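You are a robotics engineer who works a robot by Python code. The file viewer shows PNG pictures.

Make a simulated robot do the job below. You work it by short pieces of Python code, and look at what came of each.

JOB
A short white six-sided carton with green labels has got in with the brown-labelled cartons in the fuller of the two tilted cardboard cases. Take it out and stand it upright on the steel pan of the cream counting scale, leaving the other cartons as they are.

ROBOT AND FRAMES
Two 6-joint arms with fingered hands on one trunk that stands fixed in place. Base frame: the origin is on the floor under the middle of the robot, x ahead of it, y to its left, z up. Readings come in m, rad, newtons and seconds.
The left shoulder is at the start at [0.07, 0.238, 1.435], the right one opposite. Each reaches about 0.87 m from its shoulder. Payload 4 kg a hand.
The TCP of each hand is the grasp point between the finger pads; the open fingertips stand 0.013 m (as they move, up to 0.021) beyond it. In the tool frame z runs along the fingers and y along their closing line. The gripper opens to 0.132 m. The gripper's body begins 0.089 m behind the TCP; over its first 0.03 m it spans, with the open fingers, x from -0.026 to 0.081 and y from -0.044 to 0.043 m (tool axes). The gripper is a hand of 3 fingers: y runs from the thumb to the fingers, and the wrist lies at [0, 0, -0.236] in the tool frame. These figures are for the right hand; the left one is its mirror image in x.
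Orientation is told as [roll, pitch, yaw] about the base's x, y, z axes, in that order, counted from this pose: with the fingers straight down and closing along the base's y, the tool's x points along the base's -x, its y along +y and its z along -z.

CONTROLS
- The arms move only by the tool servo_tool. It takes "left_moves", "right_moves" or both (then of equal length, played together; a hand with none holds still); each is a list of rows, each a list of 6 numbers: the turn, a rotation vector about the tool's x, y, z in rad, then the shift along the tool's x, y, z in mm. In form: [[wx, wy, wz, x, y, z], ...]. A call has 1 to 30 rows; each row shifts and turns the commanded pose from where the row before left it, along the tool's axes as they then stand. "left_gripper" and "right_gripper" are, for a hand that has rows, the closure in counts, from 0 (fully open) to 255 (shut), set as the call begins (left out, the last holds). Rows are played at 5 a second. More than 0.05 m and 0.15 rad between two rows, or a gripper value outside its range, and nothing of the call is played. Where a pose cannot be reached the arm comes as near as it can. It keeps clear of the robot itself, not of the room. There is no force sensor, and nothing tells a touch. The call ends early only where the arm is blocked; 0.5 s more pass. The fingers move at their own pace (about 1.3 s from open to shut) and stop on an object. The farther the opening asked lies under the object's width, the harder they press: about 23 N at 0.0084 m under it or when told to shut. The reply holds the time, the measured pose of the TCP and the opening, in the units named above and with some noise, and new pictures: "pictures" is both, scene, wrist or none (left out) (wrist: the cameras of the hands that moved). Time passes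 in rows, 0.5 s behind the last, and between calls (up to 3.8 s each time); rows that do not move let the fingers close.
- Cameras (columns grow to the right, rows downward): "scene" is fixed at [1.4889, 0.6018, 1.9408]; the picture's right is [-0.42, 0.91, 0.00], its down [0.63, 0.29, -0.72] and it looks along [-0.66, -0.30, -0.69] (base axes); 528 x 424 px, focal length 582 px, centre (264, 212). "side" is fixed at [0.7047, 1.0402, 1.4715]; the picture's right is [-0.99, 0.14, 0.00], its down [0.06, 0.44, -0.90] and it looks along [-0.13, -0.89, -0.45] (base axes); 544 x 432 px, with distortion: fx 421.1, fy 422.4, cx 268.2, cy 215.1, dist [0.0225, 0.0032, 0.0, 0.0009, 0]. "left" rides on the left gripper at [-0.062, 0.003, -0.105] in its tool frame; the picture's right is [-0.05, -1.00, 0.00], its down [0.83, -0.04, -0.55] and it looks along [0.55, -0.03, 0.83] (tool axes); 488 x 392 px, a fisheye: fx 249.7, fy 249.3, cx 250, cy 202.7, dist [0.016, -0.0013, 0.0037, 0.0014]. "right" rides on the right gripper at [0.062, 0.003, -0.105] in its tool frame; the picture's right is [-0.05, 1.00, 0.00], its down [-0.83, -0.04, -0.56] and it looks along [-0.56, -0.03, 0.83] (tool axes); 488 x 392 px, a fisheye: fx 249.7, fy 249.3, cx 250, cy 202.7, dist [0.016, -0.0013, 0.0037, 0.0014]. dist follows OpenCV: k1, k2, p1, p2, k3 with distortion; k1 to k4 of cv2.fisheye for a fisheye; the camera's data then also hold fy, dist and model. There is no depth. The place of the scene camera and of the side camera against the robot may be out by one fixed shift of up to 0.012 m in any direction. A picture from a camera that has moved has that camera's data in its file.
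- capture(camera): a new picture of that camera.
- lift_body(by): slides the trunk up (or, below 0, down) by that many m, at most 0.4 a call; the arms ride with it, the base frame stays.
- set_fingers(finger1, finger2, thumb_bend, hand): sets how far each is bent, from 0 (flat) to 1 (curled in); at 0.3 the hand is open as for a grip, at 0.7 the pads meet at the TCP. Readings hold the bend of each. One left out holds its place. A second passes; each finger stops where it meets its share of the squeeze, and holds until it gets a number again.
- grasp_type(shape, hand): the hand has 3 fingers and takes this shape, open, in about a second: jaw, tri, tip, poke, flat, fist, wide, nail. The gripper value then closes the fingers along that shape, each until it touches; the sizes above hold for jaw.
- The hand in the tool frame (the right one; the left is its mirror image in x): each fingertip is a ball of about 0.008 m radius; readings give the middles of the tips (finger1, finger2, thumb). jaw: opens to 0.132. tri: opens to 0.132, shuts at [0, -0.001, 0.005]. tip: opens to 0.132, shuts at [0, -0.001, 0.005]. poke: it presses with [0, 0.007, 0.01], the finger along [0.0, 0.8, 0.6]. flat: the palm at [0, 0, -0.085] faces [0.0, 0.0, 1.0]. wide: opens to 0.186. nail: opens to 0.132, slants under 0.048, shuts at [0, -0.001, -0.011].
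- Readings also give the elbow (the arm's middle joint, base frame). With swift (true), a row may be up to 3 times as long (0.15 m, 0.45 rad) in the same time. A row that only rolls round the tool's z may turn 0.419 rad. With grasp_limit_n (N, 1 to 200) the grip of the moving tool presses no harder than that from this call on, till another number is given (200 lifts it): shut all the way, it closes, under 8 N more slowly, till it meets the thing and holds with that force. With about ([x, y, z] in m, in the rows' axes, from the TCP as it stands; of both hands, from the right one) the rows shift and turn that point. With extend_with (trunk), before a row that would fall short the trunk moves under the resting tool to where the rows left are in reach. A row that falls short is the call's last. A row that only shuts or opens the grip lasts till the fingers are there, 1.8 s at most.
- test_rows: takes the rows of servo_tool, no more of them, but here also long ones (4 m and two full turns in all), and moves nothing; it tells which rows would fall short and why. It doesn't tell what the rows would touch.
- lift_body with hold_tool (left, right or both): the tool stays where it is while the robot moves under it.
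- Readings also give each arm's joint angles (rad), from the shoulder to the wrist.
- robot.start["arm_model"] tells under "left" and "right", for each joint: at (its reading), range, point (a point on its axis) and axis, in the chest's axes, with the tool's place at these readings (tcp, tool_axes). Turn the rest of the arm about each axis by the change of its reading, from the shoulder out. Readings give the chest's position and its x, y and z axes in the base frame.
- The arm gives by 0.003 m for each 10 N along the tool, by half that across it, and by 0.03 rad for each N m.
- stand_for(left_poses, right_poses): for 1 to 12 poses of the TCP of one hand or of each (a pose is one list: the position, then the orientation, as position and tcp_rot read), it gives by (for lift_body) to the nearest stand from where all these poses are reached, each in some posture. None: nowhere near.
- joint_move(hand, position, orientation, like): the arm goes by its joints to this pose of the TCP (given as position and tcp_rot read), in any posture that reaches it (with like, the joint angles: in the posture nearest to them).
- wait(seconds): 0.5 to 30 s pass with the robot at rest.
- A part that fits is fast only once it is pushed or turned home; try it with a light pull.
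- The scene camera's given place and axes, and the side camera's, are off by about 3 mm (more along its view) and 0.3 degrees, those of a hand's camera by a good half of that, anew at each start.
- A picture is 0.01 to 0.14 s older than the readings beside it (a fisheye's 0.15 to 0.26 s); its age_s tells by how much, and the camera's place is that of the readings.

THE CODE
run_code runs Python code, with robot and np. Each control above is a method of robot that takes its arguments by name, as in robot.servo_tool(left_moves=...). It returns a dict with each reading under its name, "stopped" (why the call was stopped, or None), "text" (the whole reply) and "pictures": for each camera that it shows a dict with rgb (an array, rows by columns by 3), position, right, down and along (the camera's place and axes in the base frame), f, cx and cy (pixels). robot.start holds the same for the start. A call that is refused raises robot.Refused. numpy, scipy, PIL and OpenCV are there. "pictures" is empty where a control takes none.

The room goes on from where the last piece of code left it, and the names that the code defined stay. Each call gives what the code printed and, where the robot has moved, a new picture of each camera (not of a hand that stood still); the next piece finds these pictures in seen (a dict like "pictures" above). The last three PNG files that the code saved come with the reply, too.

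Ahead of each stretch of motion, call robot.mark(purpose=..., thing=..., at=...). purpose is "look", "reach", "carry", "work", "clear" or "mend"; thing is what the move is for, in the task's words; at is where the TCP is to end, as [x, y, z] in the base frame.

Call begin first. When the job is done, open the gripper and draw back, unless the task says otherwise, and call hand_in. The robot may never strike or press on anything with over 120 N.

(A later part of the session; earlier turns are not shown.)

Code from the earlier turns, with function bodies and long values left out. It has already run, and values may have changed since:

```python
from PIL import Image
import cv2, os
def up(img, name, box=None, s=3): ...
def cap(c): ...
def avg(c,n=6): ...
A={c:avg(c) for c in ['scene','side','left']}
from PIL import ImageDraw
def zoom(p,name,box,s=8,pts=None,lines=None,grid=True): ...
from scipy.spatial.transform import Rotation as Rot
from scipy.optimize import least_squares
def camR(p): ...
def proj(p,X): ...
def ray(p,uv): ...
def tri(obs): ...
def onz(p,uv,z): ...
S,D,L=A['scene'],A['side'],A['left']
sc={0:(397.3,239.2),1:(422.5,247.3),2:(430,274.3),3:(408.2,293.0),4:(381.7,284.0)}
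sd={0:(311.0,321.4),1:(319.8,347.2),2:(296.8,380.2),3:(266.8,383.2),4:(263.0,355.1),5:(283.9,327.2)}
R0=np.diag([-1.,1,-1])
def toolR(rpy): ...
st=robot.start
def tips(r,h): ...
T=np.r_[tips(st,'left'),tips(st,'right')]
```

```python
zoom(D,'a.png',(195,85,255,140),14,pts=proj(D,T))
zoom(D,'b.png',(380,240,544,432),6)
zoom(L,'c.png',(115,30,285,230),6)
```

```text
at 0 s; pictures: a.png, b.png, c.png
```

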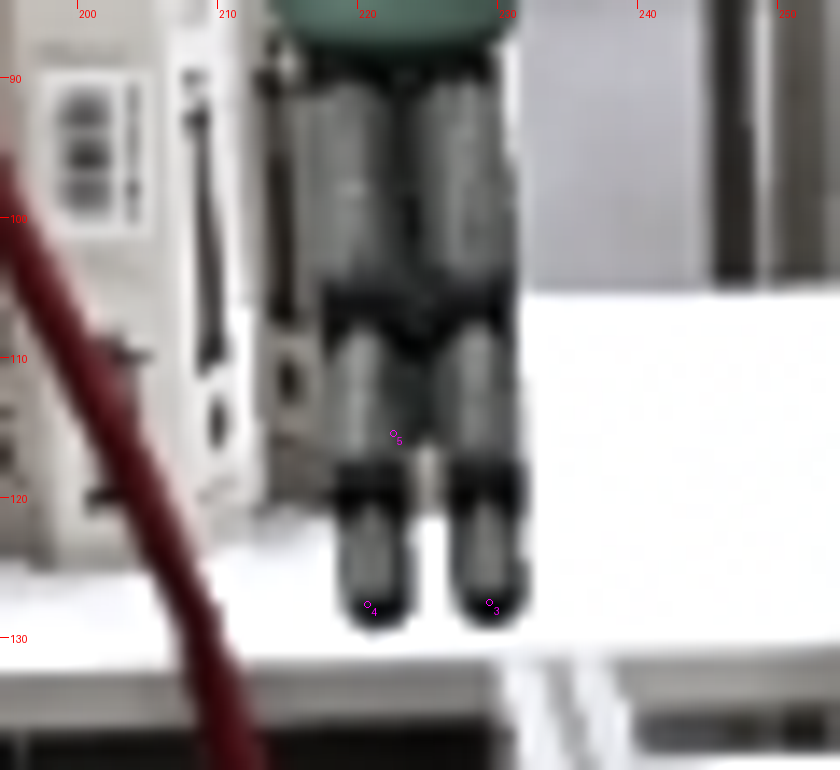

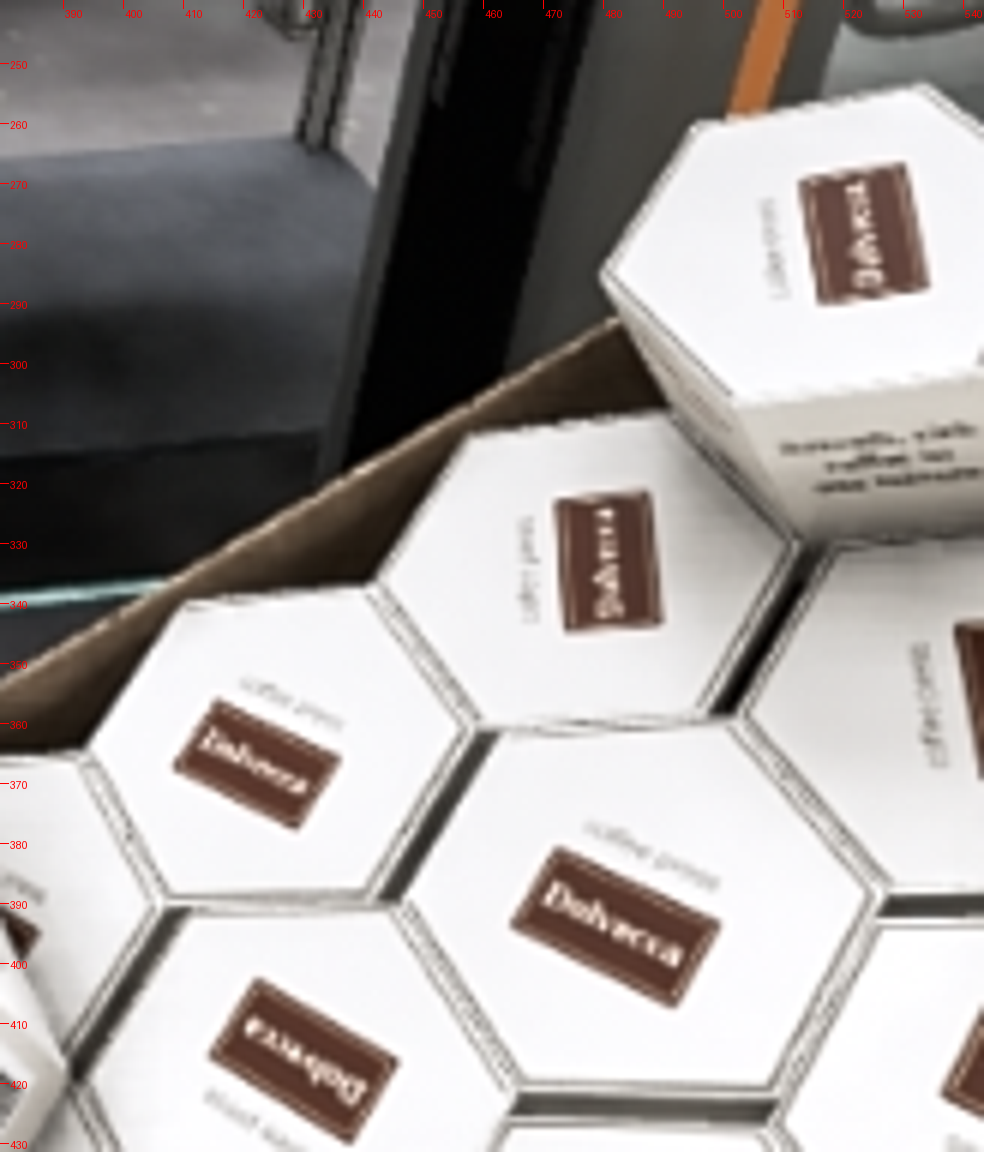

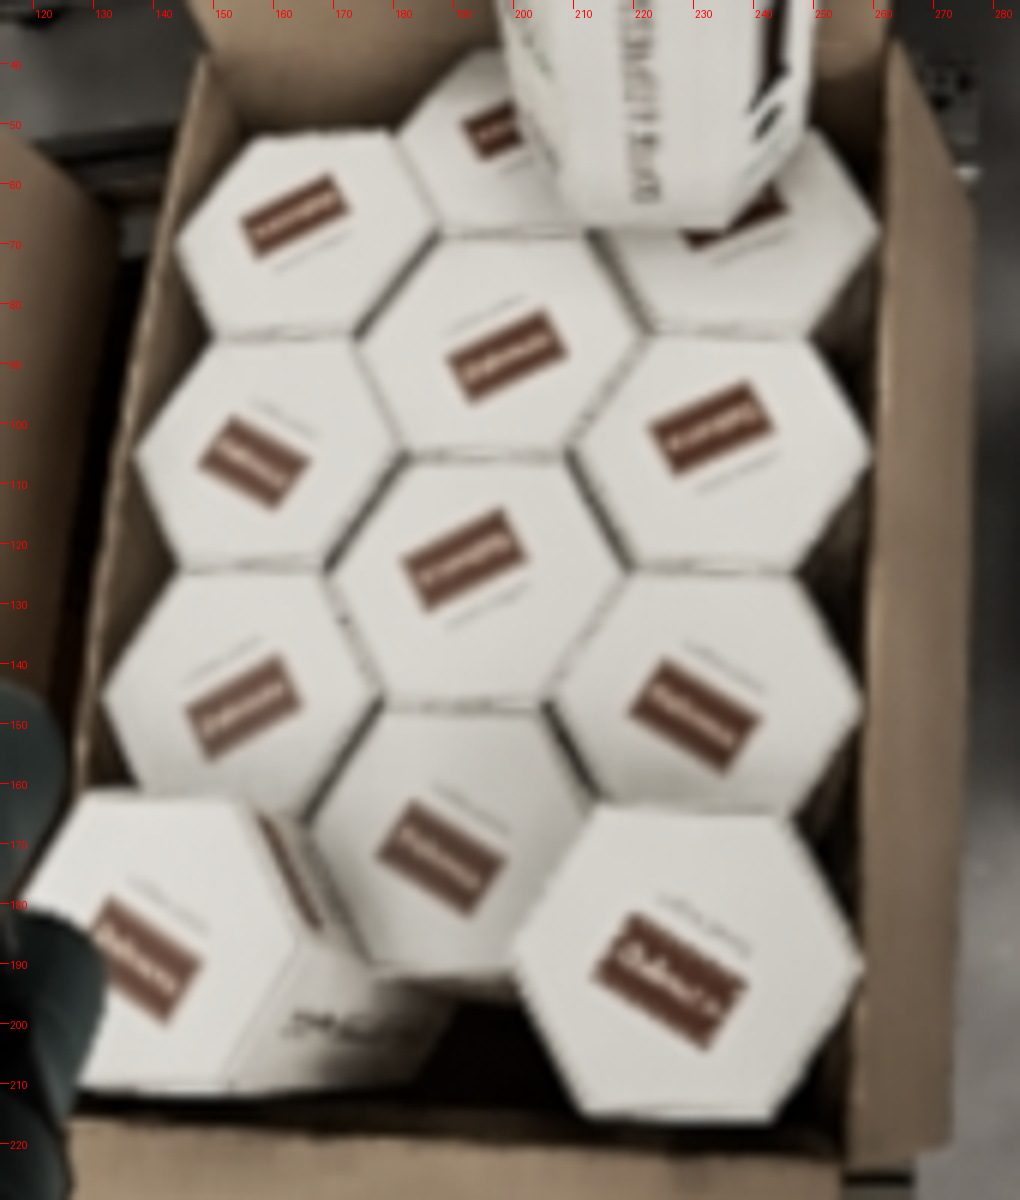

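```python
zoom(S,'a.png',(375,90,528,325),6)
```

```text
at 0 s; pictures: a.png
```

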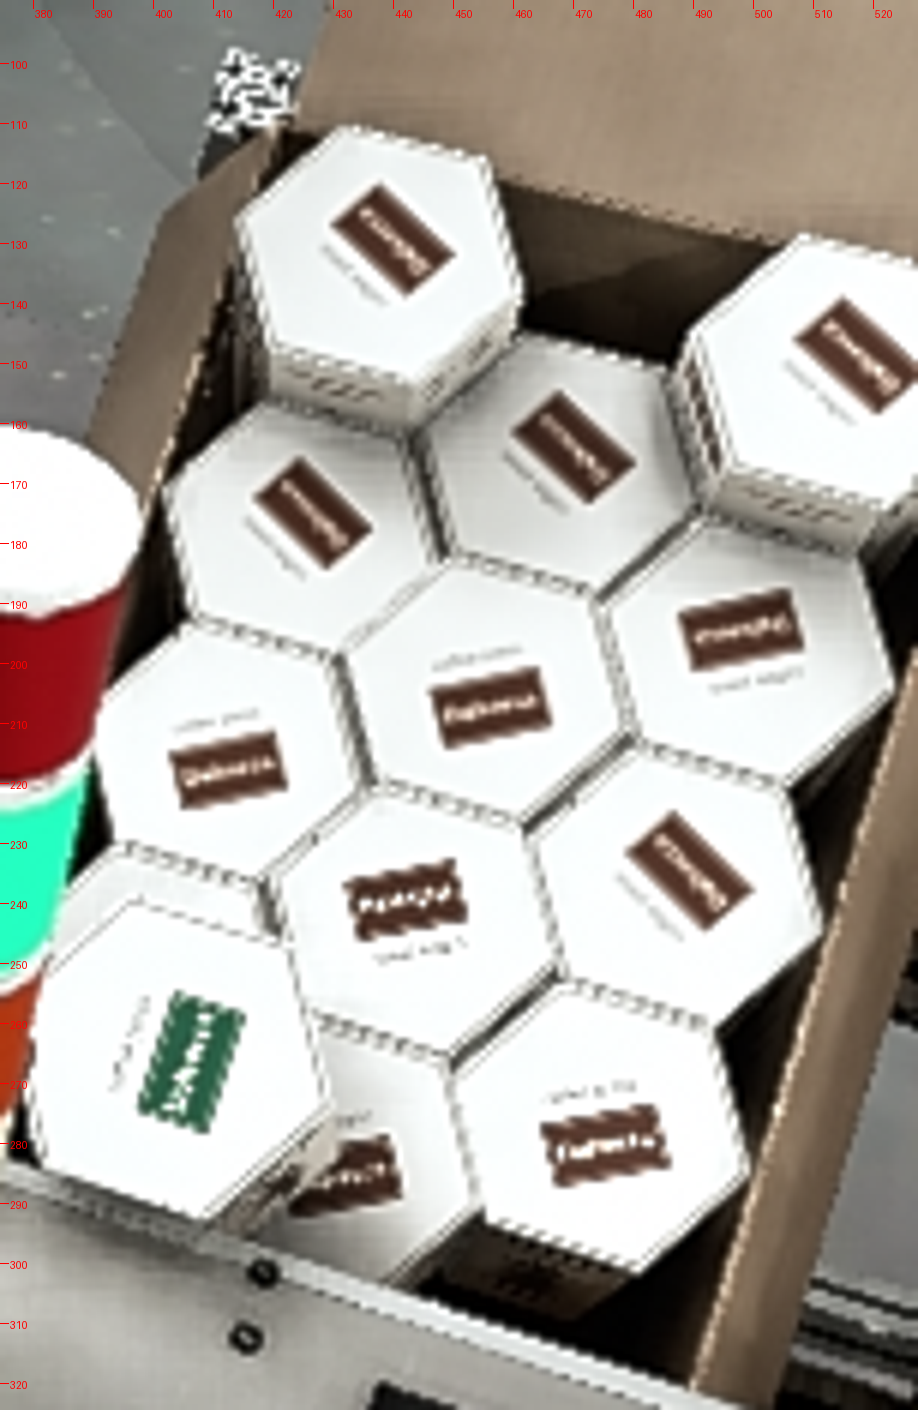

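```python
def z2(pt,box,s): return (box[0]+pt[0]/s-0.5, box[1]+pt[1]/s-0.5)
def cen(p,uv,r=16):
    img=p['rgb'].astype(float); u,v=int(round(uv[0])),int(round(uv[1]))
    g=img[...,2]
    y0,y1,x0,x1=max(v-r,0),min(v+r+1,g.shape[0]),max(u-r,0),min(u+r+1,g.shape[1])
    w=g[y0:y1,x0:x1]; th=(np.percentile(w,80)+np.percentile(w,5))/2
    m=(w<th).astype(np.uint8)
    cs,_=cv2.findContours(m,cv2.RETR_EXTERNAL,cv2.CHAIN_APPROX_NONE)
    c=max(cs,key=cv2.contourArea); mm=np.zeros_like(m); cv2.fillConvexPoly(mm,cv2.convexHull(c),1)
    ys,xs=np.nonzero(mm); return (xs.mean()+x0,ys.mean()+y0)
bS,bD,bL=(375,90),(380,240),(115,30)
lab={'a':dict(S=(393,240),D=(865,234),L=(670,981)),
 'b':dict(S=(313,513),D=(608,561),L=(695,716)),
 'c':dict(S=(228,770),D=(257,764),L=(712,428)),
 'd':dict(S=(574,447),L=(441,858)),
 'e':dict(S=(490,708),D=(615,927),L=(464,560)),
 'f':dict(S=(405,900),D=(303,1061),L=(507,358)),
 'g':dict(S=(741,630),L=(243,708)),
 'h':dict(S=(689,871),L=(255,463)),
 'i':dict(S=(606,1146),L=(295,217))}
C0={'S':S,'D':D,'L':L}; bx={'S':bS,'D':bD,'L':bL}
obs={}
for k,o in lab.items():
    obs[k]={c:z2(uv,bx[c],6) for c,uv in o.items()}
    print(k,{c:np.round(np.array(cen(C0[c],uv,20 if c=='D' else 15))-uv,1) for c,uv in obs[k].items()},tri([(C0[c],uv) for c,uv in obs[k].items()]))
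obs.update({'pan--':dict(S=(272.5,222.5),D=(233.9,229.9)),'pan+-':dict(S=(200.5,318.2),D=(95.5,235.1)),'pan++':dict(S=(322.8,375.3),D=(50.7,313.1)),
 'bolt1':dict(S=(418.3,301.7),D=(272.9,407.4)),'bolt2':dict(S=(415.5,312.5),D=(252.6,410.75))})
known=[('S',0,(469.5,60.3)),('S',2,(395.2,42)),('S',4,(108,133.3)),('S',3,(114.5,127.5)),('D',0,(451.3,96.5)),('D',1,(469.3,96)),('D',2,(408,77)),('D',4,(221.4,126.7)),('D',3,(229.6,126.5))]
def adj(p,dx,dr):
    q=dict(p); q['position']=p['position']+dx; Rm=Rot.from_rotvec(dr).as_matrix()
    for k in ['right','down','along']: q[k]=Rm@p[k]
    return q
def prism(c,rv,r,h):
    Rm=Rot.from_rotvec(rv).as_matrix()
    ang=np.radians([-150,150,90,30,-30,-90])
    top=np.c_[r*np.cos(ang),r*np.sin(ang),np.zeros(6)]
    return np.r_[top,top-[0,0,h]]@Rm.T+c
hexobs=[('S',i,uv) for i,uv in sc.items()]+[('D',i,uv) for i,uv in sd.items()]+[('D',7,(391.4,418.9)),('L',7,(209.5,67.5)),('L',6,(235,67.5)),('L',11,(248.5,52.5)),('L',0,(237,1.5)),('L',1,(201.5,2))]
keys=list(obs)
def unpack(x):
    sh=x[0:3]
    cams={'S':adj(S,sh+x[3:6],x[6:9]),'D':adj(D,sh+x[9:12],x[12:15]),'L':adj(L,x[15:18],x[18:21])}
    return cams,x[21:29],x[29:].reshape(-1,3)
def res(x):
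    cams,h,X=unpack(x); r=[x[0:3]/0.007,x[3:6]/0.003,x[6:9]/0.005,x[9:12]/0.003,x[12:15]/0.005,x[15:18]/0.002,x[18:21]/0.004]
    for k,Xi in zip(keys,X):
        for c,uv in obs[k].items(): r.append((proj(cams[c],Xi)[0]-uv)/0.4)
    for c,i,uv in known: r.append((proj(cams[c],T[i])[0]-uv)/0.8)
    V=prism(h[:3],h[3:6],h[6],h[7])
    for c,i,uv in hexobs: r.append((proj(cams[c],V[i])[0]-uv)/0.6)
    return np.concatenate(r)
x0=np.r_[np.zeros(21),[0.594,0.527,0.965,0,0.66,0,0.06,0.22],np.concatenate([tri([(C0[c],uv) for c,uv in obs[k].items()])[0] for k in keys])]
sol=least_squares(res,x0); x=sol.x
cams,h,X=unpack(x)
print('cost',sol.cost,len(sol.fun)); print(x[:21].reshape(-1,3)); print(h)
cov=np.linalg.inv(sol.jac.T@sol.jac); print(np.sqrt(np.diag(cov))[21:29])
for k,Xi in zip(keys,X): print(k,Xi)
V=prism(h[:3],h[3:6],h[6],h[7]); print(V); print(Rot.from_rotvec(h[3:6]).as_matrix())
E=[(i,(i+1)%6) for i in range(6)]+[(6+i,6+(i+1)%6) for i in range(6)]+[(i,i+6) for i in range(6)]
def wl(p,V): 
    q=proj(p,V); return [(q[a],q[b]) for a,b in E]
zoom(S,'a.png',(360,210,480,320),8,lines=wl(cams['S'],V))
zoom(D,'b.png',(250,305,410,432),7,lines=wl(cams['D'],V))
zoom(L,'c.png',(160,0,290,100),8,lines=wl(cams['L'],V))
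```

```text
a {'S': array([ 0., -0.]), 'D': array([-0.3,  0.2]), 'L': array([0., 0.])} (array([0.1868, 0.5017, 1.0526]), [array([-0. ,  2.6]), array([-1.1, -2.2]), array([-0.7,  2.5])])
b {'S': array([ 0.3, -0. ]), 'D': array([-0.1,  0.1]), 'L': array([-0.2,  0.2])} (array([0.238 , 0.5018, 0.9394]), [array([0.2, 2.4]), array([-0.9, -2.6]), array([-0.6,  1.8])])
c {'S': array([0.1, 0.2]), 'D': array([ 0.1, -0. ]), 'L': array([-0.1,  0.2])} (array([0.3382, 0.502 , 0.8707]), [array([0.4, 2.2]), array([-0.6, -2.8]), array([-0.5,  1.4])])
d {'S': array([-0.2,  0.2]), 'L': array([-0. ,  0.2])} (array([0.2018, 0.5937, 0.9887]), [array([-1.1,  0.2]), array([-1.1,  0.5])])
e {'S': array([0.2, 0. ]), 'D': array([ 0.3, -0.2]), 'L': array([0.1, 0.2])} (array([0.2888, 0.5978, 0.903 ]), [array([0.2, 2.3]), array([-1. , -3.1]), array([-0.7,  1.6])])
f {'S': array([0.3, 0.1]), 'D': array([ 0.2, -0.1]), 'L': array([ 0. , -0.2])} (array([0.3639, 0.5887, 0.8514]), [array([0.3, 2.2]), array([-0.4, -3.2]), array([-0.6,  1.2])])
g {'S': array([0.1, 0. ]), 'L': array([-0. ,  0.3])} (array([0.246 , 0.6801, 0.9509]), [array([-1.2,  0.4]), array([-1.1,  0.6])])
h {'S': array([ 0.2, -0.1]), 'L': array([-0.2,  0.1])} (array([0.3304, 0.6888, 0.8883]), [array([-1.1,  0.2]), array([-1. ,  0.4])])
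i {'S': array([-0., -0.]), 'L': array([-0.,  0.])} (array([0.4279, 0.6899, 0.8171]), [array([-0.9,  0.1]), array([-0.8,  0.3])])
cost 15.97966213592192 139
[[ 0.0007 -0.004  -0.0044]
 [-0.0007 -0.0011  0.    ]
 [ 0.0017 -0.005  -0.0023]
 [ 0.0008  0.0004 -0.0008]
 [-0.0012  0.0024  0.0007]
 [-0.0007 -0.001   0.0001]
 [-0.0021  0.0027 -0.0004]]
[ 0.5963  0.5241  0.9572  0.0299  0.6617 -0.0125  0.0611  0.2231]
[0.0013 0.0012 0.0014 0.0051 0.0053 0.0059 0.0004 0.0019]
a [0.1863 0.4992 1.046 ]
b [0.2369 0.499  0.9313]
c [0.3374 0.4989 0.8616]
d [0.1889 0.5953 0.9661]
e [0.2881 0.5955 0.8947]
f [0.3636 0.5861 0.8425]
g [0.2376 0.6828 0.9317]
h [0.3252 0.691  0.8699]
i [0.4253 0.6915 0.7995]
pan-- [0.6659 0.2405 1.0371]
pan+- [0.9529 0.221  1.0367]
pan++ [0.9676 0.4693 1.0348]
bolt1 [0.6323 0.5793 0.8995]
bolt2 [0.6645 0.5811 0.9   ]
[[0.5539 0.4936 0.989 ]
 [0.5552 0.5547 0.9904]
 [0.5976 0.5851 0.9586]
 [0.6387 0.5545 0.9254]
 [0.6374 0.4934 0.9239]
 [0.595  0.463  0.9557]
 [0.4169 0.5007 0.813 ]
 [0.4181 0.5618 0.8145]
 [0.4605 0.5922 0.7827]
 [0.5016 0.5616 0.7495]
 [0.5003 0.5005 0.748 ]
 [0.4579 0.4701 0.7798]]
[[ 0.7889  0.0211  0.6142]
 [-0.002   0.9995 -0.0318]
 [-0.6146  0.0238  0.7885]]
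at 0 s; pictures: a.png, b.png, c.png
```

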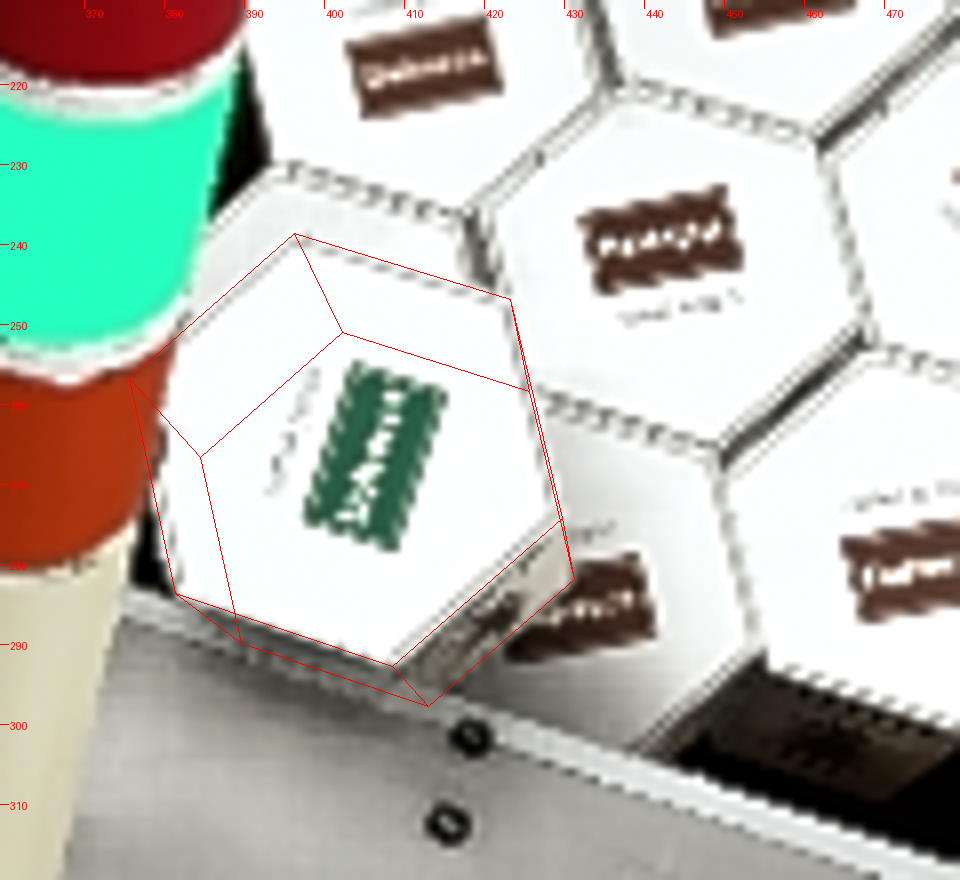

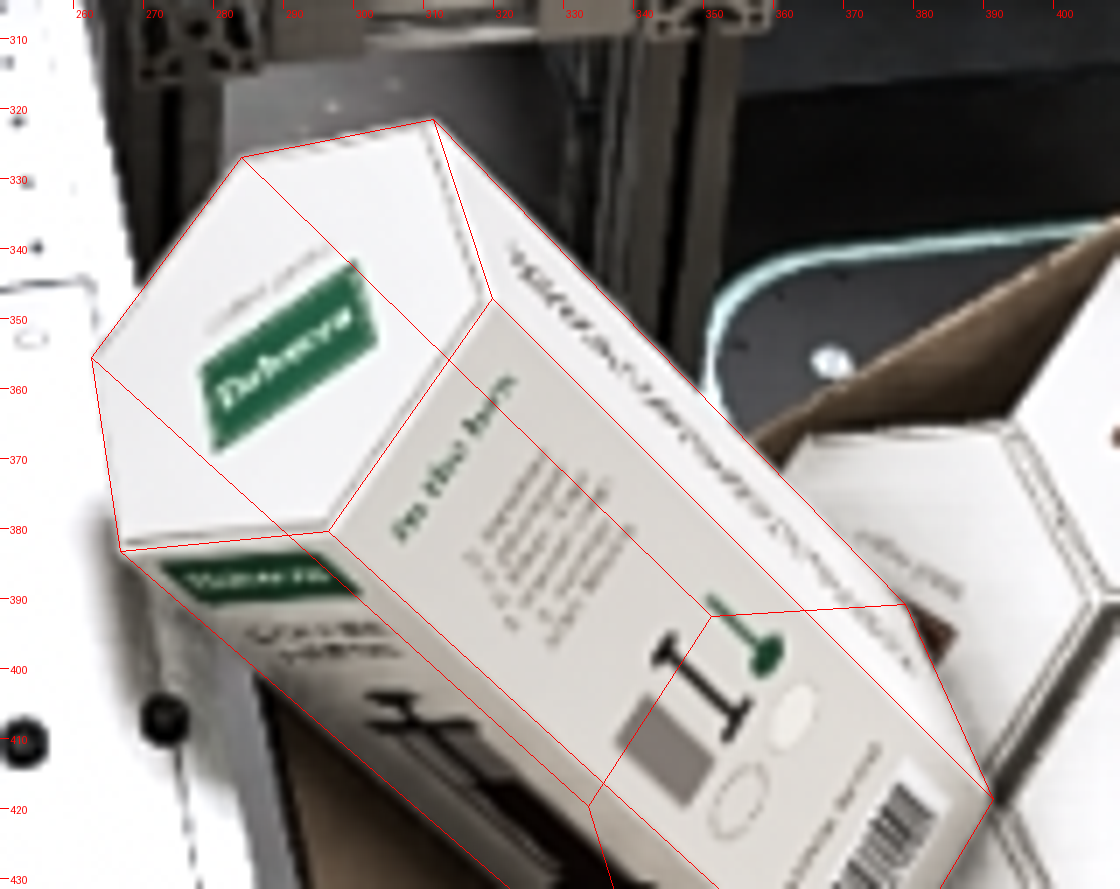

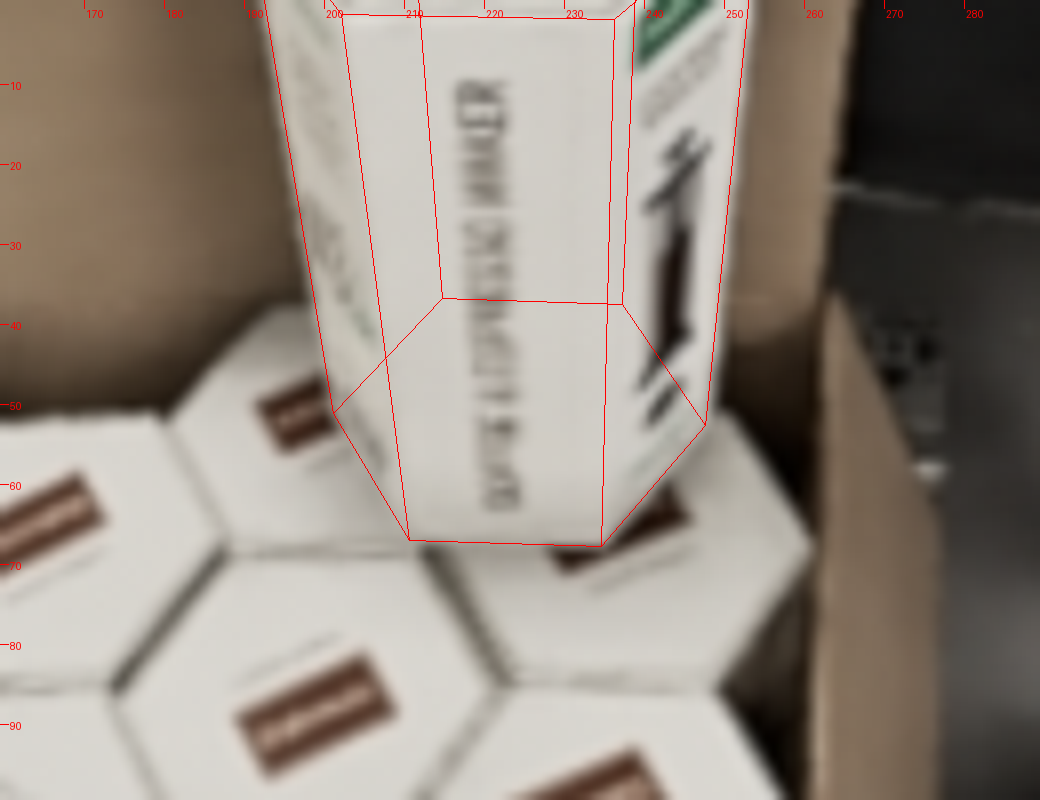

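```python
Sx,Dx,Lx=cams['S'],cams['D'],cams['L']
def onplane(p,uv,P,n):
    d=ray(p,uv); return p['position']+d*np.dot(P-p['position'],n)/np.dot(d,n)
p0=np.array(st['left_position']); Rl=toolR(st['left_tcp_rot'])
for n,uv,xo in [('th base',(425,1),0),('th mid',(406.5,20.5),0),('th dist',(397.7,34),0),('th tip',(395.2,42),0),('f base',(458,9.5),.012),('f mid',(467,34.5),.012),('f dist',(469.3,51),.012),('f tip',(469.5,60.3),.012)]:
    print(n,Rl.T@(onplane(Sx,uv,p0+[xo,0,0],np.array([1.,0,0]))-p0))
print('tower top',onplane(Sx,(376.5,176),np.array([0.966,0.501,0]),np.array([0.99,0.19,0])))
print('bench edge',onz(Sx,(380,284.5),0.9),onz(Sx,(480,317.5),0.9),onz(Dx,(249,244),0.9),onz(Dx,(262,344),0.9),onz(Dx,(290,425),0.9))
print('pan -+',onz(Dx,(236.7,303.9),1.036))
Rc=Rot.from_rotvec(h[3:6]).as_matrix(); ctop=h[:3].copy(); Hc=h[7]; ax=Rc[:,2]
def rpy(R): return Rot.from_matrix(R@R0.T).as_euler('xyz')
def graspR(Rc,az,al):
    zz=Rc@np.array([np.cos(az)*np.cos(al),np.sin(az)*np.cos(al),-np.sin(al)])
    yy=Rc@np.array([-np.sin(az),np.cos(az),0])
    return np.c_[np.cross(yy,zz),yy,zz]
# own arm model
am=st['arm_model']['left']
def fk(q,chest=np.array(st['chest position']),cax=np.array(st['chest axes']).T):
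    Rm=np.eye(3); t=np.zeros(3); pts=[]
    for i in range(7):
        a=np.array(am['axis'][i]); p=np.array(am['point'][i]); pts.append(Rm@p+t)
        if np.linalg.norm(a)<0.5: continue
        Ri=Rot.from_rotvec(a/np.linalg.norm(a)*(q[i]-am['at'][i])).as_matrix()
        t=Rm@(p-Ri@p)+t; Rm=Rm@Ri
    P=Rm@np.array(am['tcp'])+t; RR=Rm@np.array(am['tool_axes']).T
    return cax@P+chest,cax@RR,np.array(pts)@cax.T+chest
print(fk(am['at']))
rng_=np.array(am['range']); idx=[0,1,3,4,5,6]
def ik(P,R,q0,**kw):
    def f(z):
        q=np.zeros(7); q[idx]=z; p,r,_=fk(q,**kw)
        return np.r_[p-P,0.3*Rot.from_matrix(r@R.T).as_rotvec()]
    s=least_squares(f,np.clip(np.array(q0)[idx],rng_[idx,0]+1e-4,rng_[idx,1]-1e-4),bounds=(rng_[idx,0],rng_[idx,1]))
    q=np.zeros(7); q[idx]=s.x; return q,np.linalg.norm(s.fun)
def allik(P,R,**kw):
    out=[]; g=np.random.default_rng(0)
    for _ in range(25):
        q,e=ik(P,R,g.uniform(rng_[:,0],rng_[:,1]),**kw)
        if e<1e-4 and not any(np.abs(q-o).max()<0.02 for o in out): out.append(q)
    return out
for al in [0,15]:
    Rg=graspR(Rc,np.radians(30),np.radians(al)); Pg=ctop-0.07*ax
    print('grasp',al,Pg,rpy(Rg),'wrist',Pg-0.236*Rg[:,2])
    for q in allik(Pg,Rg): print('  ',q,fk(q)[2][3])
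    print(robot.stand_for(left_poses=[list(Pg)+list(rpy(Rg))]))
    for yaw in [10,30]:
        Rp=graspR(np.eye(3),np.radians(yaw),np.radians(al)); Pp=np.array([0.80,0.355,1.036+Hc-0.07])
        print('place',yaw)
        for q in allik(Pp,Rp): print('  ',q,fk(q)[2][3])
```

```text
th base [ 0.0002 -0.0332 -0.0884]
th mid [ 0.0001 -0.0608 -0.0438]
th dist [ 0.     -0.0732 -0.0128]
th tip [-0.     -0.0754  0.0051]
f base [-0.0118  0.0307 -0.0894]
f mid [-0.0119  0.0576 -0.0458]
f dist [-0.012   0.0696 -0.0145]
f tip [-0.012   0.0746  0.0041]
tower top [0.966  0.5012 1.4958]
bench edge [0.6208 0.4886 0.9   ] [0.6192 0.7104 0.9   ] [0.6185 0.0699 0.9   ] [0.6316 0.4405 0.9   ] [0.6115 0.6137 0.9   ]
pan -+ [0.6785 0.489  1.036 ]
(array([0.3879, 0.4604, 1.3723]), array([[-1.    ,  0.0003,  0.0012],
       [ 0.0003,  1.    , -0.0001],
       [-0.0012, -0.0001, -1.    ]]), array([[0.0692, 0.1672, 1.435 ],
       [0.0692, 0.237 , 1.435 ],
       [0.0624, 0.3208, 1.4816],
       [0.076 , 0.5164, 1.5948],
       [0.1803, 0.5155, 1.6095],
       [0.3877, 0.4605, 1.6086],
       [0.3877, 0.4605, 1.5536]]))
grasp 0 [0.5533 0.5263 0.902 ] [ 0.5623 -0.9084 -0.0517] wrist [0.3895 0.4088 1.0248]
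   [-0.0052  0.398   0.      1.2685 -0.5397 -0.5274  2.34  ] [0.0976 0.3613 1.1394]
   [-0.0052  0.3978  0.      1.2686  2.6017  0.5276 -0.8017] [0.0976 0.3612 1.1394]
{'stopped': None, 'text': 'by: -0.1', 'by': -0.1, 'pictures': {}}
place 10
   [ 0.5175  0.1659  0.      1.1865 -0.5397 -0.1773  2.2483] [0.2516 0.29   1.1751]
   [ 0.5175  0.1657  0.      1.1868  2.6018  0.1776 -0.8934] [0.2516 0.2899 1.1751]
place 30
   [ 0.6143 -0.0001  0.      1.0472 -1.4149 -0.5307  2.9613] [0.2784 0.237  1.1903]
   [ 0.6144 -0.0004  0.      1.047   1.7262  0.5308 -0.1799] [0.2784 0.2369 1.1903]
grasp 15 [0.5533 0.5263 0.902 ] [ 0.4344 -0.6777  0.1264] wrist [0.4326 0.4108 1.0688]
   [ 0.1001  0.4093  0.      1.2904 -0.2004 -0.8418  2.0217] [0.1284 0.3646 1.1454]
{'stopped': None, 'text': 'by: -0.1', 'by': -0.1, 'pictures': {}}
place 10
   [ 0.5738  0.1805  0.      1.2891 -0.0614 -0.5709  1.7884] [0.2655 0.2946 1.1864]
place 30
   [ 0.66    0.0084  0.      1.164  -0.799  -0.7279  2.3791] [0.2894 0.2397 1.2002]
   [ 0.6601  0.0081  0.      1.1639  2.3423  0.728  -0.7625] [0.2894 0.2396 1.2002]
at 0 s; pictures: scene, side
```

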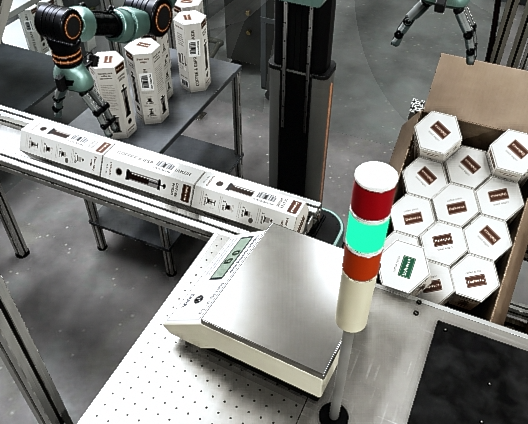

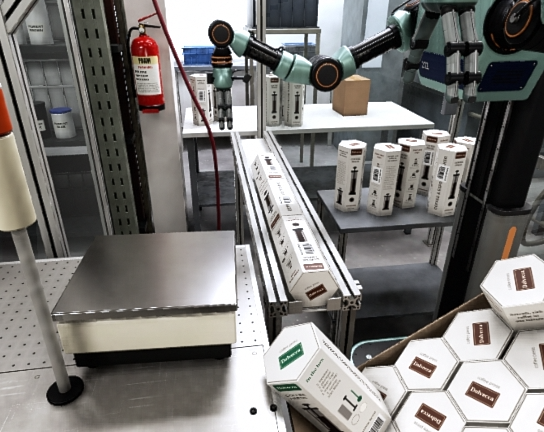

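```python
print('backflap corner',tri([(Sx,(441,53)),(Lx,(251.5,295.5))]))
print('back rim corner',tri([(Sx,(423.5,110.5)),(Lx,(255.5,223))]))
print('side flap',tri([(Sx,(401.5,125)),(Lx,(273,220.5))]))
q0=np.array(st['left_joint angles'])
for al in [0,10,20]:
    Rg=graspR(Rc,np.radians(-30),np.radians(al)); Pg=ctop-0.095*ax-0.018*Rg[:,2]
    print('grasp',al,Pg,rpy(Rg),'wrist',Pg-0.236*Rg[:,2])
    for q in allik(Pg,Rg): print('  ',q,fk(q)[2][3])
    print(robot.stand_for(left_poses=[list(Pg)+list(rpy(Rg))])['by'])
    for yaw in [-10,-25]:
        Rp=graspR(np.eye(3),np.radians(yaw),np.radians(al)); Pp=np.array([0.80,0.36,1.036+Hc-0.095])-0.018*Rp[:,2]
        print('place',yaw)
        for q in allik(Pp,Rp): print('  ',q,fk(q)[2][3])
```

```text
backflap corner (array([-0.0217,  0.4365,  1.1445]), [array([ 0.2, -0. ]), array([ 0.2, -0.1])])
back rim corner (array([0.1032, 0.4363, 1.0355]), [array([-0.8, -0.1]), array([-1. ,  0.1])])
side flap (array([0.0186, 0.3758, 0.9142]), [array([0.1, 0. ]), array([ 0.1, -0. ])])
grasp 0 [0.5258 0.5361 0.8921] [-0.4849 -0.9084 -0.0517] wrist [0.3671 0.6545 1.0205]
-0.2
place -10
   [ 0.4948  0.344   0.      1.0801  1.7903 -0.3354  0.087 ] [0.2388 0.3451 1.1837]
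place -25
   [ 0.6724  0.4146  0.      0.7484  2.0035 -0.7432 -0.1493] [0.2753 0.3661 1.2241]
   [ 0.6727  0.4147  0.      0.7479 -1.138   0.7435  2.9921] [0.2754 0.3662 1.2242]
grasp 10 [0.5279 0.5359 0.8944] [-0.4028 -0.7506 -0.1626] wrist [0.3968 0.6511 1.0532]
-0.3
place -10
   [ 0.5097  0.3661  0.      1.1918  1.0833 -0.449   0.8058] [0.2413 0.3518 1.1884]
   [ 0.5098  0.3663  0.      1.192  -2.0586  0.4492 -2.3353] [0.2413 0.3518 1.1884]
place -25
   [ 0.6583  0.4387  0.      0.9061  1.6039 -0.7309  0.2606] [0.2704 0.3732 1.2238]
   [ 0.6585  0.4389  0.      0.906  -1.5377  0.7311 -2.881 ] [0.2704 0.3732 1.2238]
grasp 20 [0.5303 0.5354 0.8963] [-0.3518 -0.5882 -0.2445] wrist [0.4307 0.644  1.0806]
-0.3
place -10
   [ 0.5705  0.3715  0.      1.2331 -2.3582  0.6698 -2.0483] [0.2557 0.3534 1.1998]
   [ 0.5705  0.3714  0.      1.2329  0.7836 -0.6695  1.093 ] [0.2557 0.3534 1.1998]
place -25
   [ 0.7024  0.4425  0.      0.9721  1.2647 -0.8343  0.5685] [0.2791 0.3743 1.2332]
   [ 0.7025  0.4427  0.      0.972  -1.877   0.8345 -2.5729] [0.2792 0.3743 1.2333]
at 0 s; pictures: scene, side
```

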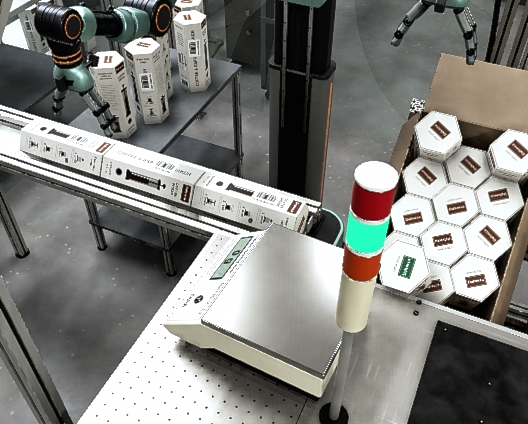

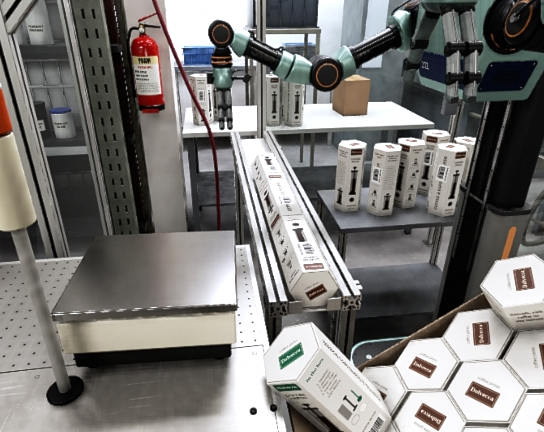

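```python
FL=np.diag([-1.,-1,1])
print('conv',tri([(Dx,(361,296)),(Lx,(331,91))]),tri([(Dx,(268.5,301.5)),(Lx,(340,21))]))
al=np.radians(15)
Rg=graspR(Rc,np.radians(30),al)@FL
Pg=ctop-0.097*ax-0.021*Rg[:,2]
Ppre=Pg-0.075*Rg[:,2]
print(Pg,Ppre,rpy(Rg))
qg=allik(Pg,Rg); qp=allik(Ppre,Rg); print(qg,qp)
qpre=[q for q in qp if q[5]<0][0]
for t in np.linspace(0,1,11):
    q=q0+(qpre-q0)*t; p,r,pts=fk(q)
    line=p0+(Ppre-p0)*np.clip(np.dot(p-p0,Ppre-p0)/np.dot(Ppre-p0,Ppre-p0),0,1)
    print(round(t,1),p,'z',r[:,2],'elb',pts[3],'wr',pts[5],'dev',round(np.linalg.norm(p-line),3))
def rows_from(poses,P,R):
    out=[]
    for Pn,Rn in poses:
        out.append(list(Rot.from_matrix(R.T@Rn).as_rotvec())+list(1000*R.T@(Pn-P))); P,R=Pn,Rn
    return out
tr=robot.test_rows(left_moves=rows_from([(Ppre,Rg)],p0,Rl)); print(tr['text'])
Rg2=Rg@FL
tr=robot.test_rows(left_moves=rows_from([(Ppre,Rg2)],p0,Rl)); print(tr['text'])
```

```text
conv (array([0.3764, 0.2587, 0.8485]), [array([-2.5, -0.5]), array([-1.3,  1.9])]) (array([0.5788, 0.2454, 0.8362]), [array([5.2, 2. ]), array([ 2.6, -4.1])])
[0.526  0.5169 0.8955] [0.4876 0.4802 0.9485] [-0.4344  0.6777 -3.0152]
[array([ 0.0041,  0.4139,  0.    ,  1.3844, -0.2173, -0.8552, -1.0742])] [array([-0.1643,  0.4463,  0.    ,  1.7443, -0.2022, -1.072 , -1.0433])]
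0.0 [0.3878 0.4605 1.3724] z [ 0.0004  0.0007 -1.    ] elb [0.0761 0.5162 1.595 ] wr [0.3877 0.4604 1.6087] dev 0.006
0.1 [0.4464 0.4102 1.3423] z [ 0.2052 -0.3017 -0.9311] elb [0.0864 0.5381 1.5474] wr [0.3979 0.4815 1.5623] dev 0.071
0.2 [0.5008 0.3697 1.3367] z [ 0.4022 -0.537  -0.7415] elb [0.0941 0.552  1.4965] wr [0.4057 0.4966 1.512 ] dev 0.137
0.3 [0.5501 0.3515 1.3452] z [ 0.5893 -0.6496 -0.4804] elb [0.0987 0.5574 1.4436] wr [0.4109 0.505  1.4587] dev 0.186
0.4 [0.5923 0.361  1.3528] z [ 0.7588 -0.6144 -0.2161] elb [0.1001 0.5543 1.3903] wr [0.413  0.5062 1.4039] dev 0.217
0.5 [0.6238 0.3953 1.3445] z [ 0.8962 -0.4433 -0.0179] elb [0.0982 0.5427 1.3383] wr [0.4121 0.5001 1.3487] dev 0.231
0.6 [0.6399 0.4437 1.3092] z [ 0.9815 -0.1812  0.0619] elb [0.0932 0.5229 1.2889] wr [0.408  0.4865 1.2946] dev 0.229
0.7 [0.636  0.4907 1.2434] z [0.9944 0.1058 0.002 ] elb [0.0855 0.4954 1.2437] wr [0.401  0.4657 1.243 ] dev 0.211
0.8 [0.6089 0.52   1.1521] z [ 0.9201  0.3468 -0.182 ] elb [0.0756 0.461  1.2039] wr [0.3915 0.438  1.1951] dev 0.17
0.9 [0.5584 0.5186 1.048 ] z [ 0.7553  0.4846 -0.4413] elb [0.064  0.4207 1.1707] wr [0.3799 0.4041 1.1523] dev 0.1
1.0 [0.4876 0.4802 0.9485] z [ 0.5112  0.4892 -0.7067] elb [0.0515 0.3754 1.1449] wr [0.3668 0.3646 1.1155] dev 0.0
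left hand would fall short: row 1 (row 1: joint 2 at its end (1 is at the shoulder); short by 0.195 m and 1.292 rad; another posture of the arm reaches the last pose; with extend_with the robot looks for a place from which the rows are in reach)
left fingertips at the last pose, as now bent (base frame): [[0.507, 0.418, 0.915], [0.526, 0.421, 0.93], [0.46, 0.548, 0.973]]
left hand would fall short: row 1 (row 1: the arm can't take that pose from this posture; short by 0.353 m and 0.681 rad; another posture of the arm reaches the last pose; with extend_with the robot looks for a place from which the rows are in reach)
left fingertips at the last pose, as now bent (base frame): [[0.47, 0.549, 0.979], [0.452, 0.547, 0.964], [0.516, 0.418, 0.923]]
at 0 s; pictures: scene, side
```

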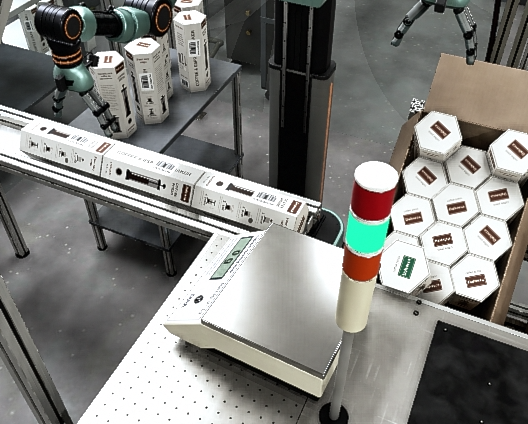

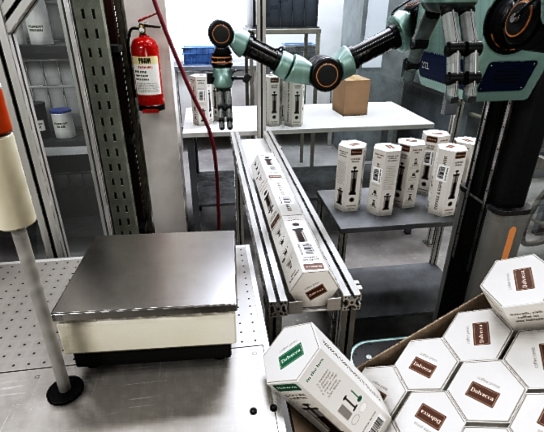

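```python
from scipy.spatial.transform import Slerp
def hexdist(Xs,c,R,r=0.0611,H=0.2235):
    l=(np.atleast_2d(Xs)-c)@R
    a=np.radians([0,60,120]); d=np.abs(l[:,:2]@np.array([np.cos(a),np.sin(a)])).max(1)-r*np.cos(np.pi/6)
    e=np.maximum(l[:,2],-H-l[:,2])
    return np.where((d>0)&(e>0),np.hypot(d,e),np.maximum(d,e))
def chain(pts,r,n=6):
    return [(np.array(a)+(np.array(b)-np.array(a))*t,r) for a,b in zip(pts[:-1],pts[1:]) for t in np.linspace(0,1,n)]
HS=[]
for xo in (-.012,.012): HS+=chain([(xo,.031,-.089),(xo,.0576,-.046),(xo,.0696,-.0145),(xo,.074,.005)],0.0095)
HS+=chain([(0,-.033,-.089),(0,-.0608,-.044),(0,-.072,-.013),(0,-.075,.004)],0.0095)
for xo in (-.071,-.04,0,.018):
    for yo in (-.034,0,.034): HS.append((np.array([xo,yo,-.099]),0.01))
HP=np.array([a for a,b in HS]); HR=np.array([b for a,b in HS])
def handclear(P,R): return (hexdist(P+HP@R.T,ctop,Rc)-HR).min()
print('at grasp',handclear(Pg,Rg))
def rotto(R,v): return Rot.from_rotvec(v).as_matrix()@R
for Pm,v in [((0.50,0.45,1.12),(0,-0.15,-0.15)),((0.52,0.45,1.13),(0,-0.25,-0.2)),((0.49,0.45,1.10),(0,-0.1,-0.15))]:
    Pm=np.array(Pm); Rm=rotto(Rg,v)
    qm,e=ik(Pm,Rm,qpre); dev=[];cl=[]
    for t in np.linspace(0,1,41):
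        p,r,pts=fk(q0+(qm-q0)*t)
        line=p0+(Pm-p0)*np.clip(np.dot(p-p0,Pm-p0)/np.dot(Pm-p0,Pm-p0),0,1); dev.append(np.linalg.norm(p-line)); cl.append(handclear(p,r))
    print(Pm,qm,e,'dev',max(dev),'clear',min(cl),'elbow',fk(qm)[2][3])
def bez(ps,t):
    ps=[np.array(p,float) for p in ps]
    while len(ps)>1: ps=[a+(b-a)*t for a,b in zip(ps[:-1],ps[1:])]
    return ps[0]
Pm=np.array([0.51,0.45,1.125]); Rm=rotto(Rg,(0,-0.2,-0.18))
sl=Slerp([0,1],Rot.from_matrix([Rm,Rg])); q=ik(Pm,Rm,qpre)[0]
for t in np.linspace(0,1,13):
    P=bez([Pm,Pm+[-0.012,0,-0.08],Pg-0.09*Rg[:,2],Pg],t); R=sl(min(1,t/0.65)).as_matrix(); q,e=ik(P,R,q)
    print(round(t,2),P,round(handclear(P,R),4),q,fk(q)[2][3])
```

```text
at grasp 0.004785847828770779
[0.5  0.45 1.12] [-0.227   0.8509  0.      2.2051  0.0775 -1.2763 -0.8878] 1.9047282293040174e-13 dev 0.2412251297475161 clear 0.1404610148435416 elbow [0.0508 0.478  1.2224]
[0.52 0.45 1.13] [-0.2408  0.8787  0.      2.1758  0.044  -1.1323 -0.8376] 3.778588632466334e-14 dev 0.23178843094324456 clear 0.14667447473152048 elbow [0.0495 0.4838 1.2292]
[0.49 0.45 1.1 ] [-0.2461  0.8159  0.      2.1894  0.0711 -1.285  -0.9295] 1.0380367474747988e-08 dev 0.24097783069885692 clear 0.13163718215328685 elbow [0.0447 0.4705 1.2147]
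0.0 [0.51  0.45  1.125] 0.1433 [-0.2389  0.8749  0.      2.1921  0.0666 -1.1985 -0.8585] [0.0497 0.483  1.2283]
0.08 [0.5069 0.4505 1.1049] 0.1309 [-0.23    0.7833  0.      2.1584  0.0235 -1.2072 -0.9197] [0.0466 0.4632 1.2071]
0.17 [0.5038 0.4519 1.0846] 0.1191 [-0.2241  0.7084  0.      2.1198 -0.0168 -1.2072 -0.9643] [0.0443 0.4456 1.191 ]
0.25 [0.501  0.4543 1.0643] 0.1083 [-0.218   0.646   0.      2.076  -0.0534 -1.2012 -0.9971] [0.0431 0.43   1.1787]
0.33 [0.4986 0.4576 1.0441] 0.098 [-0.2096  0.5936  0.      2.0265 -0.086  -1.1909 -1.0213] [0.0432 0.4163 1.1689]
0.42 [0.4969 0.4618 1.024 ] 0.0858 [-0.1974  0.5494  0.      1.9709 -0.1146 -1.1777 -1.0392] [0.045  0.4044 1.1611]
0.5 [0.4962 0.4669 1.0041] 0.0745 [-0.18    0.5119  0.      1.9088 -0.1396 -1.1625 -1.0525] [0.0487 0.394  1.1547]
0.58 [0.4967 0.473  0.9846] 0.062 [-0.1563  0.4799  0.      1.8393 -0.1612 -1.1457 -1.0627] [0.0545 0.385  1.1495]
0.67 [0.4987 0.48   0.9655] 0.0485 [-0.13    0.4554  0.      1.7634 -0.179  -1.1185 -1.0683] [0.0616 0.378  1.1457]
0.75 [0.5024 0.4878 0.947 ] 0.0349 [-0.1137  0.4449  0.      1.6854 -0.1899 -1.0546 -1.0647] [0.0661 0.375  1.1442]
0.83 [0.508  0.4966 0.9291] 0.0198 [-0.0867  0.4346  0.      1.5975 -0.1996 -0.9901 -1.0644] [0.0739 0.372  1.1428]
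0.92 [0.5158 0.5063 0.9119] 0.0098 [-0.0479  0.4243  0.      1.4981 -0.2085 -0.924  -1.0675] [0.0851 0.369  1.1418]
1.0 [0.526  0.5169 0.8955] 0.0048 [ 0.0041  0.4139  0.      1.3844 -0.2173 -0.8552 -1.0742] [0.1003 0.3659 1.1417]
at 0 s; pictures: none, as the robot has not moved
```

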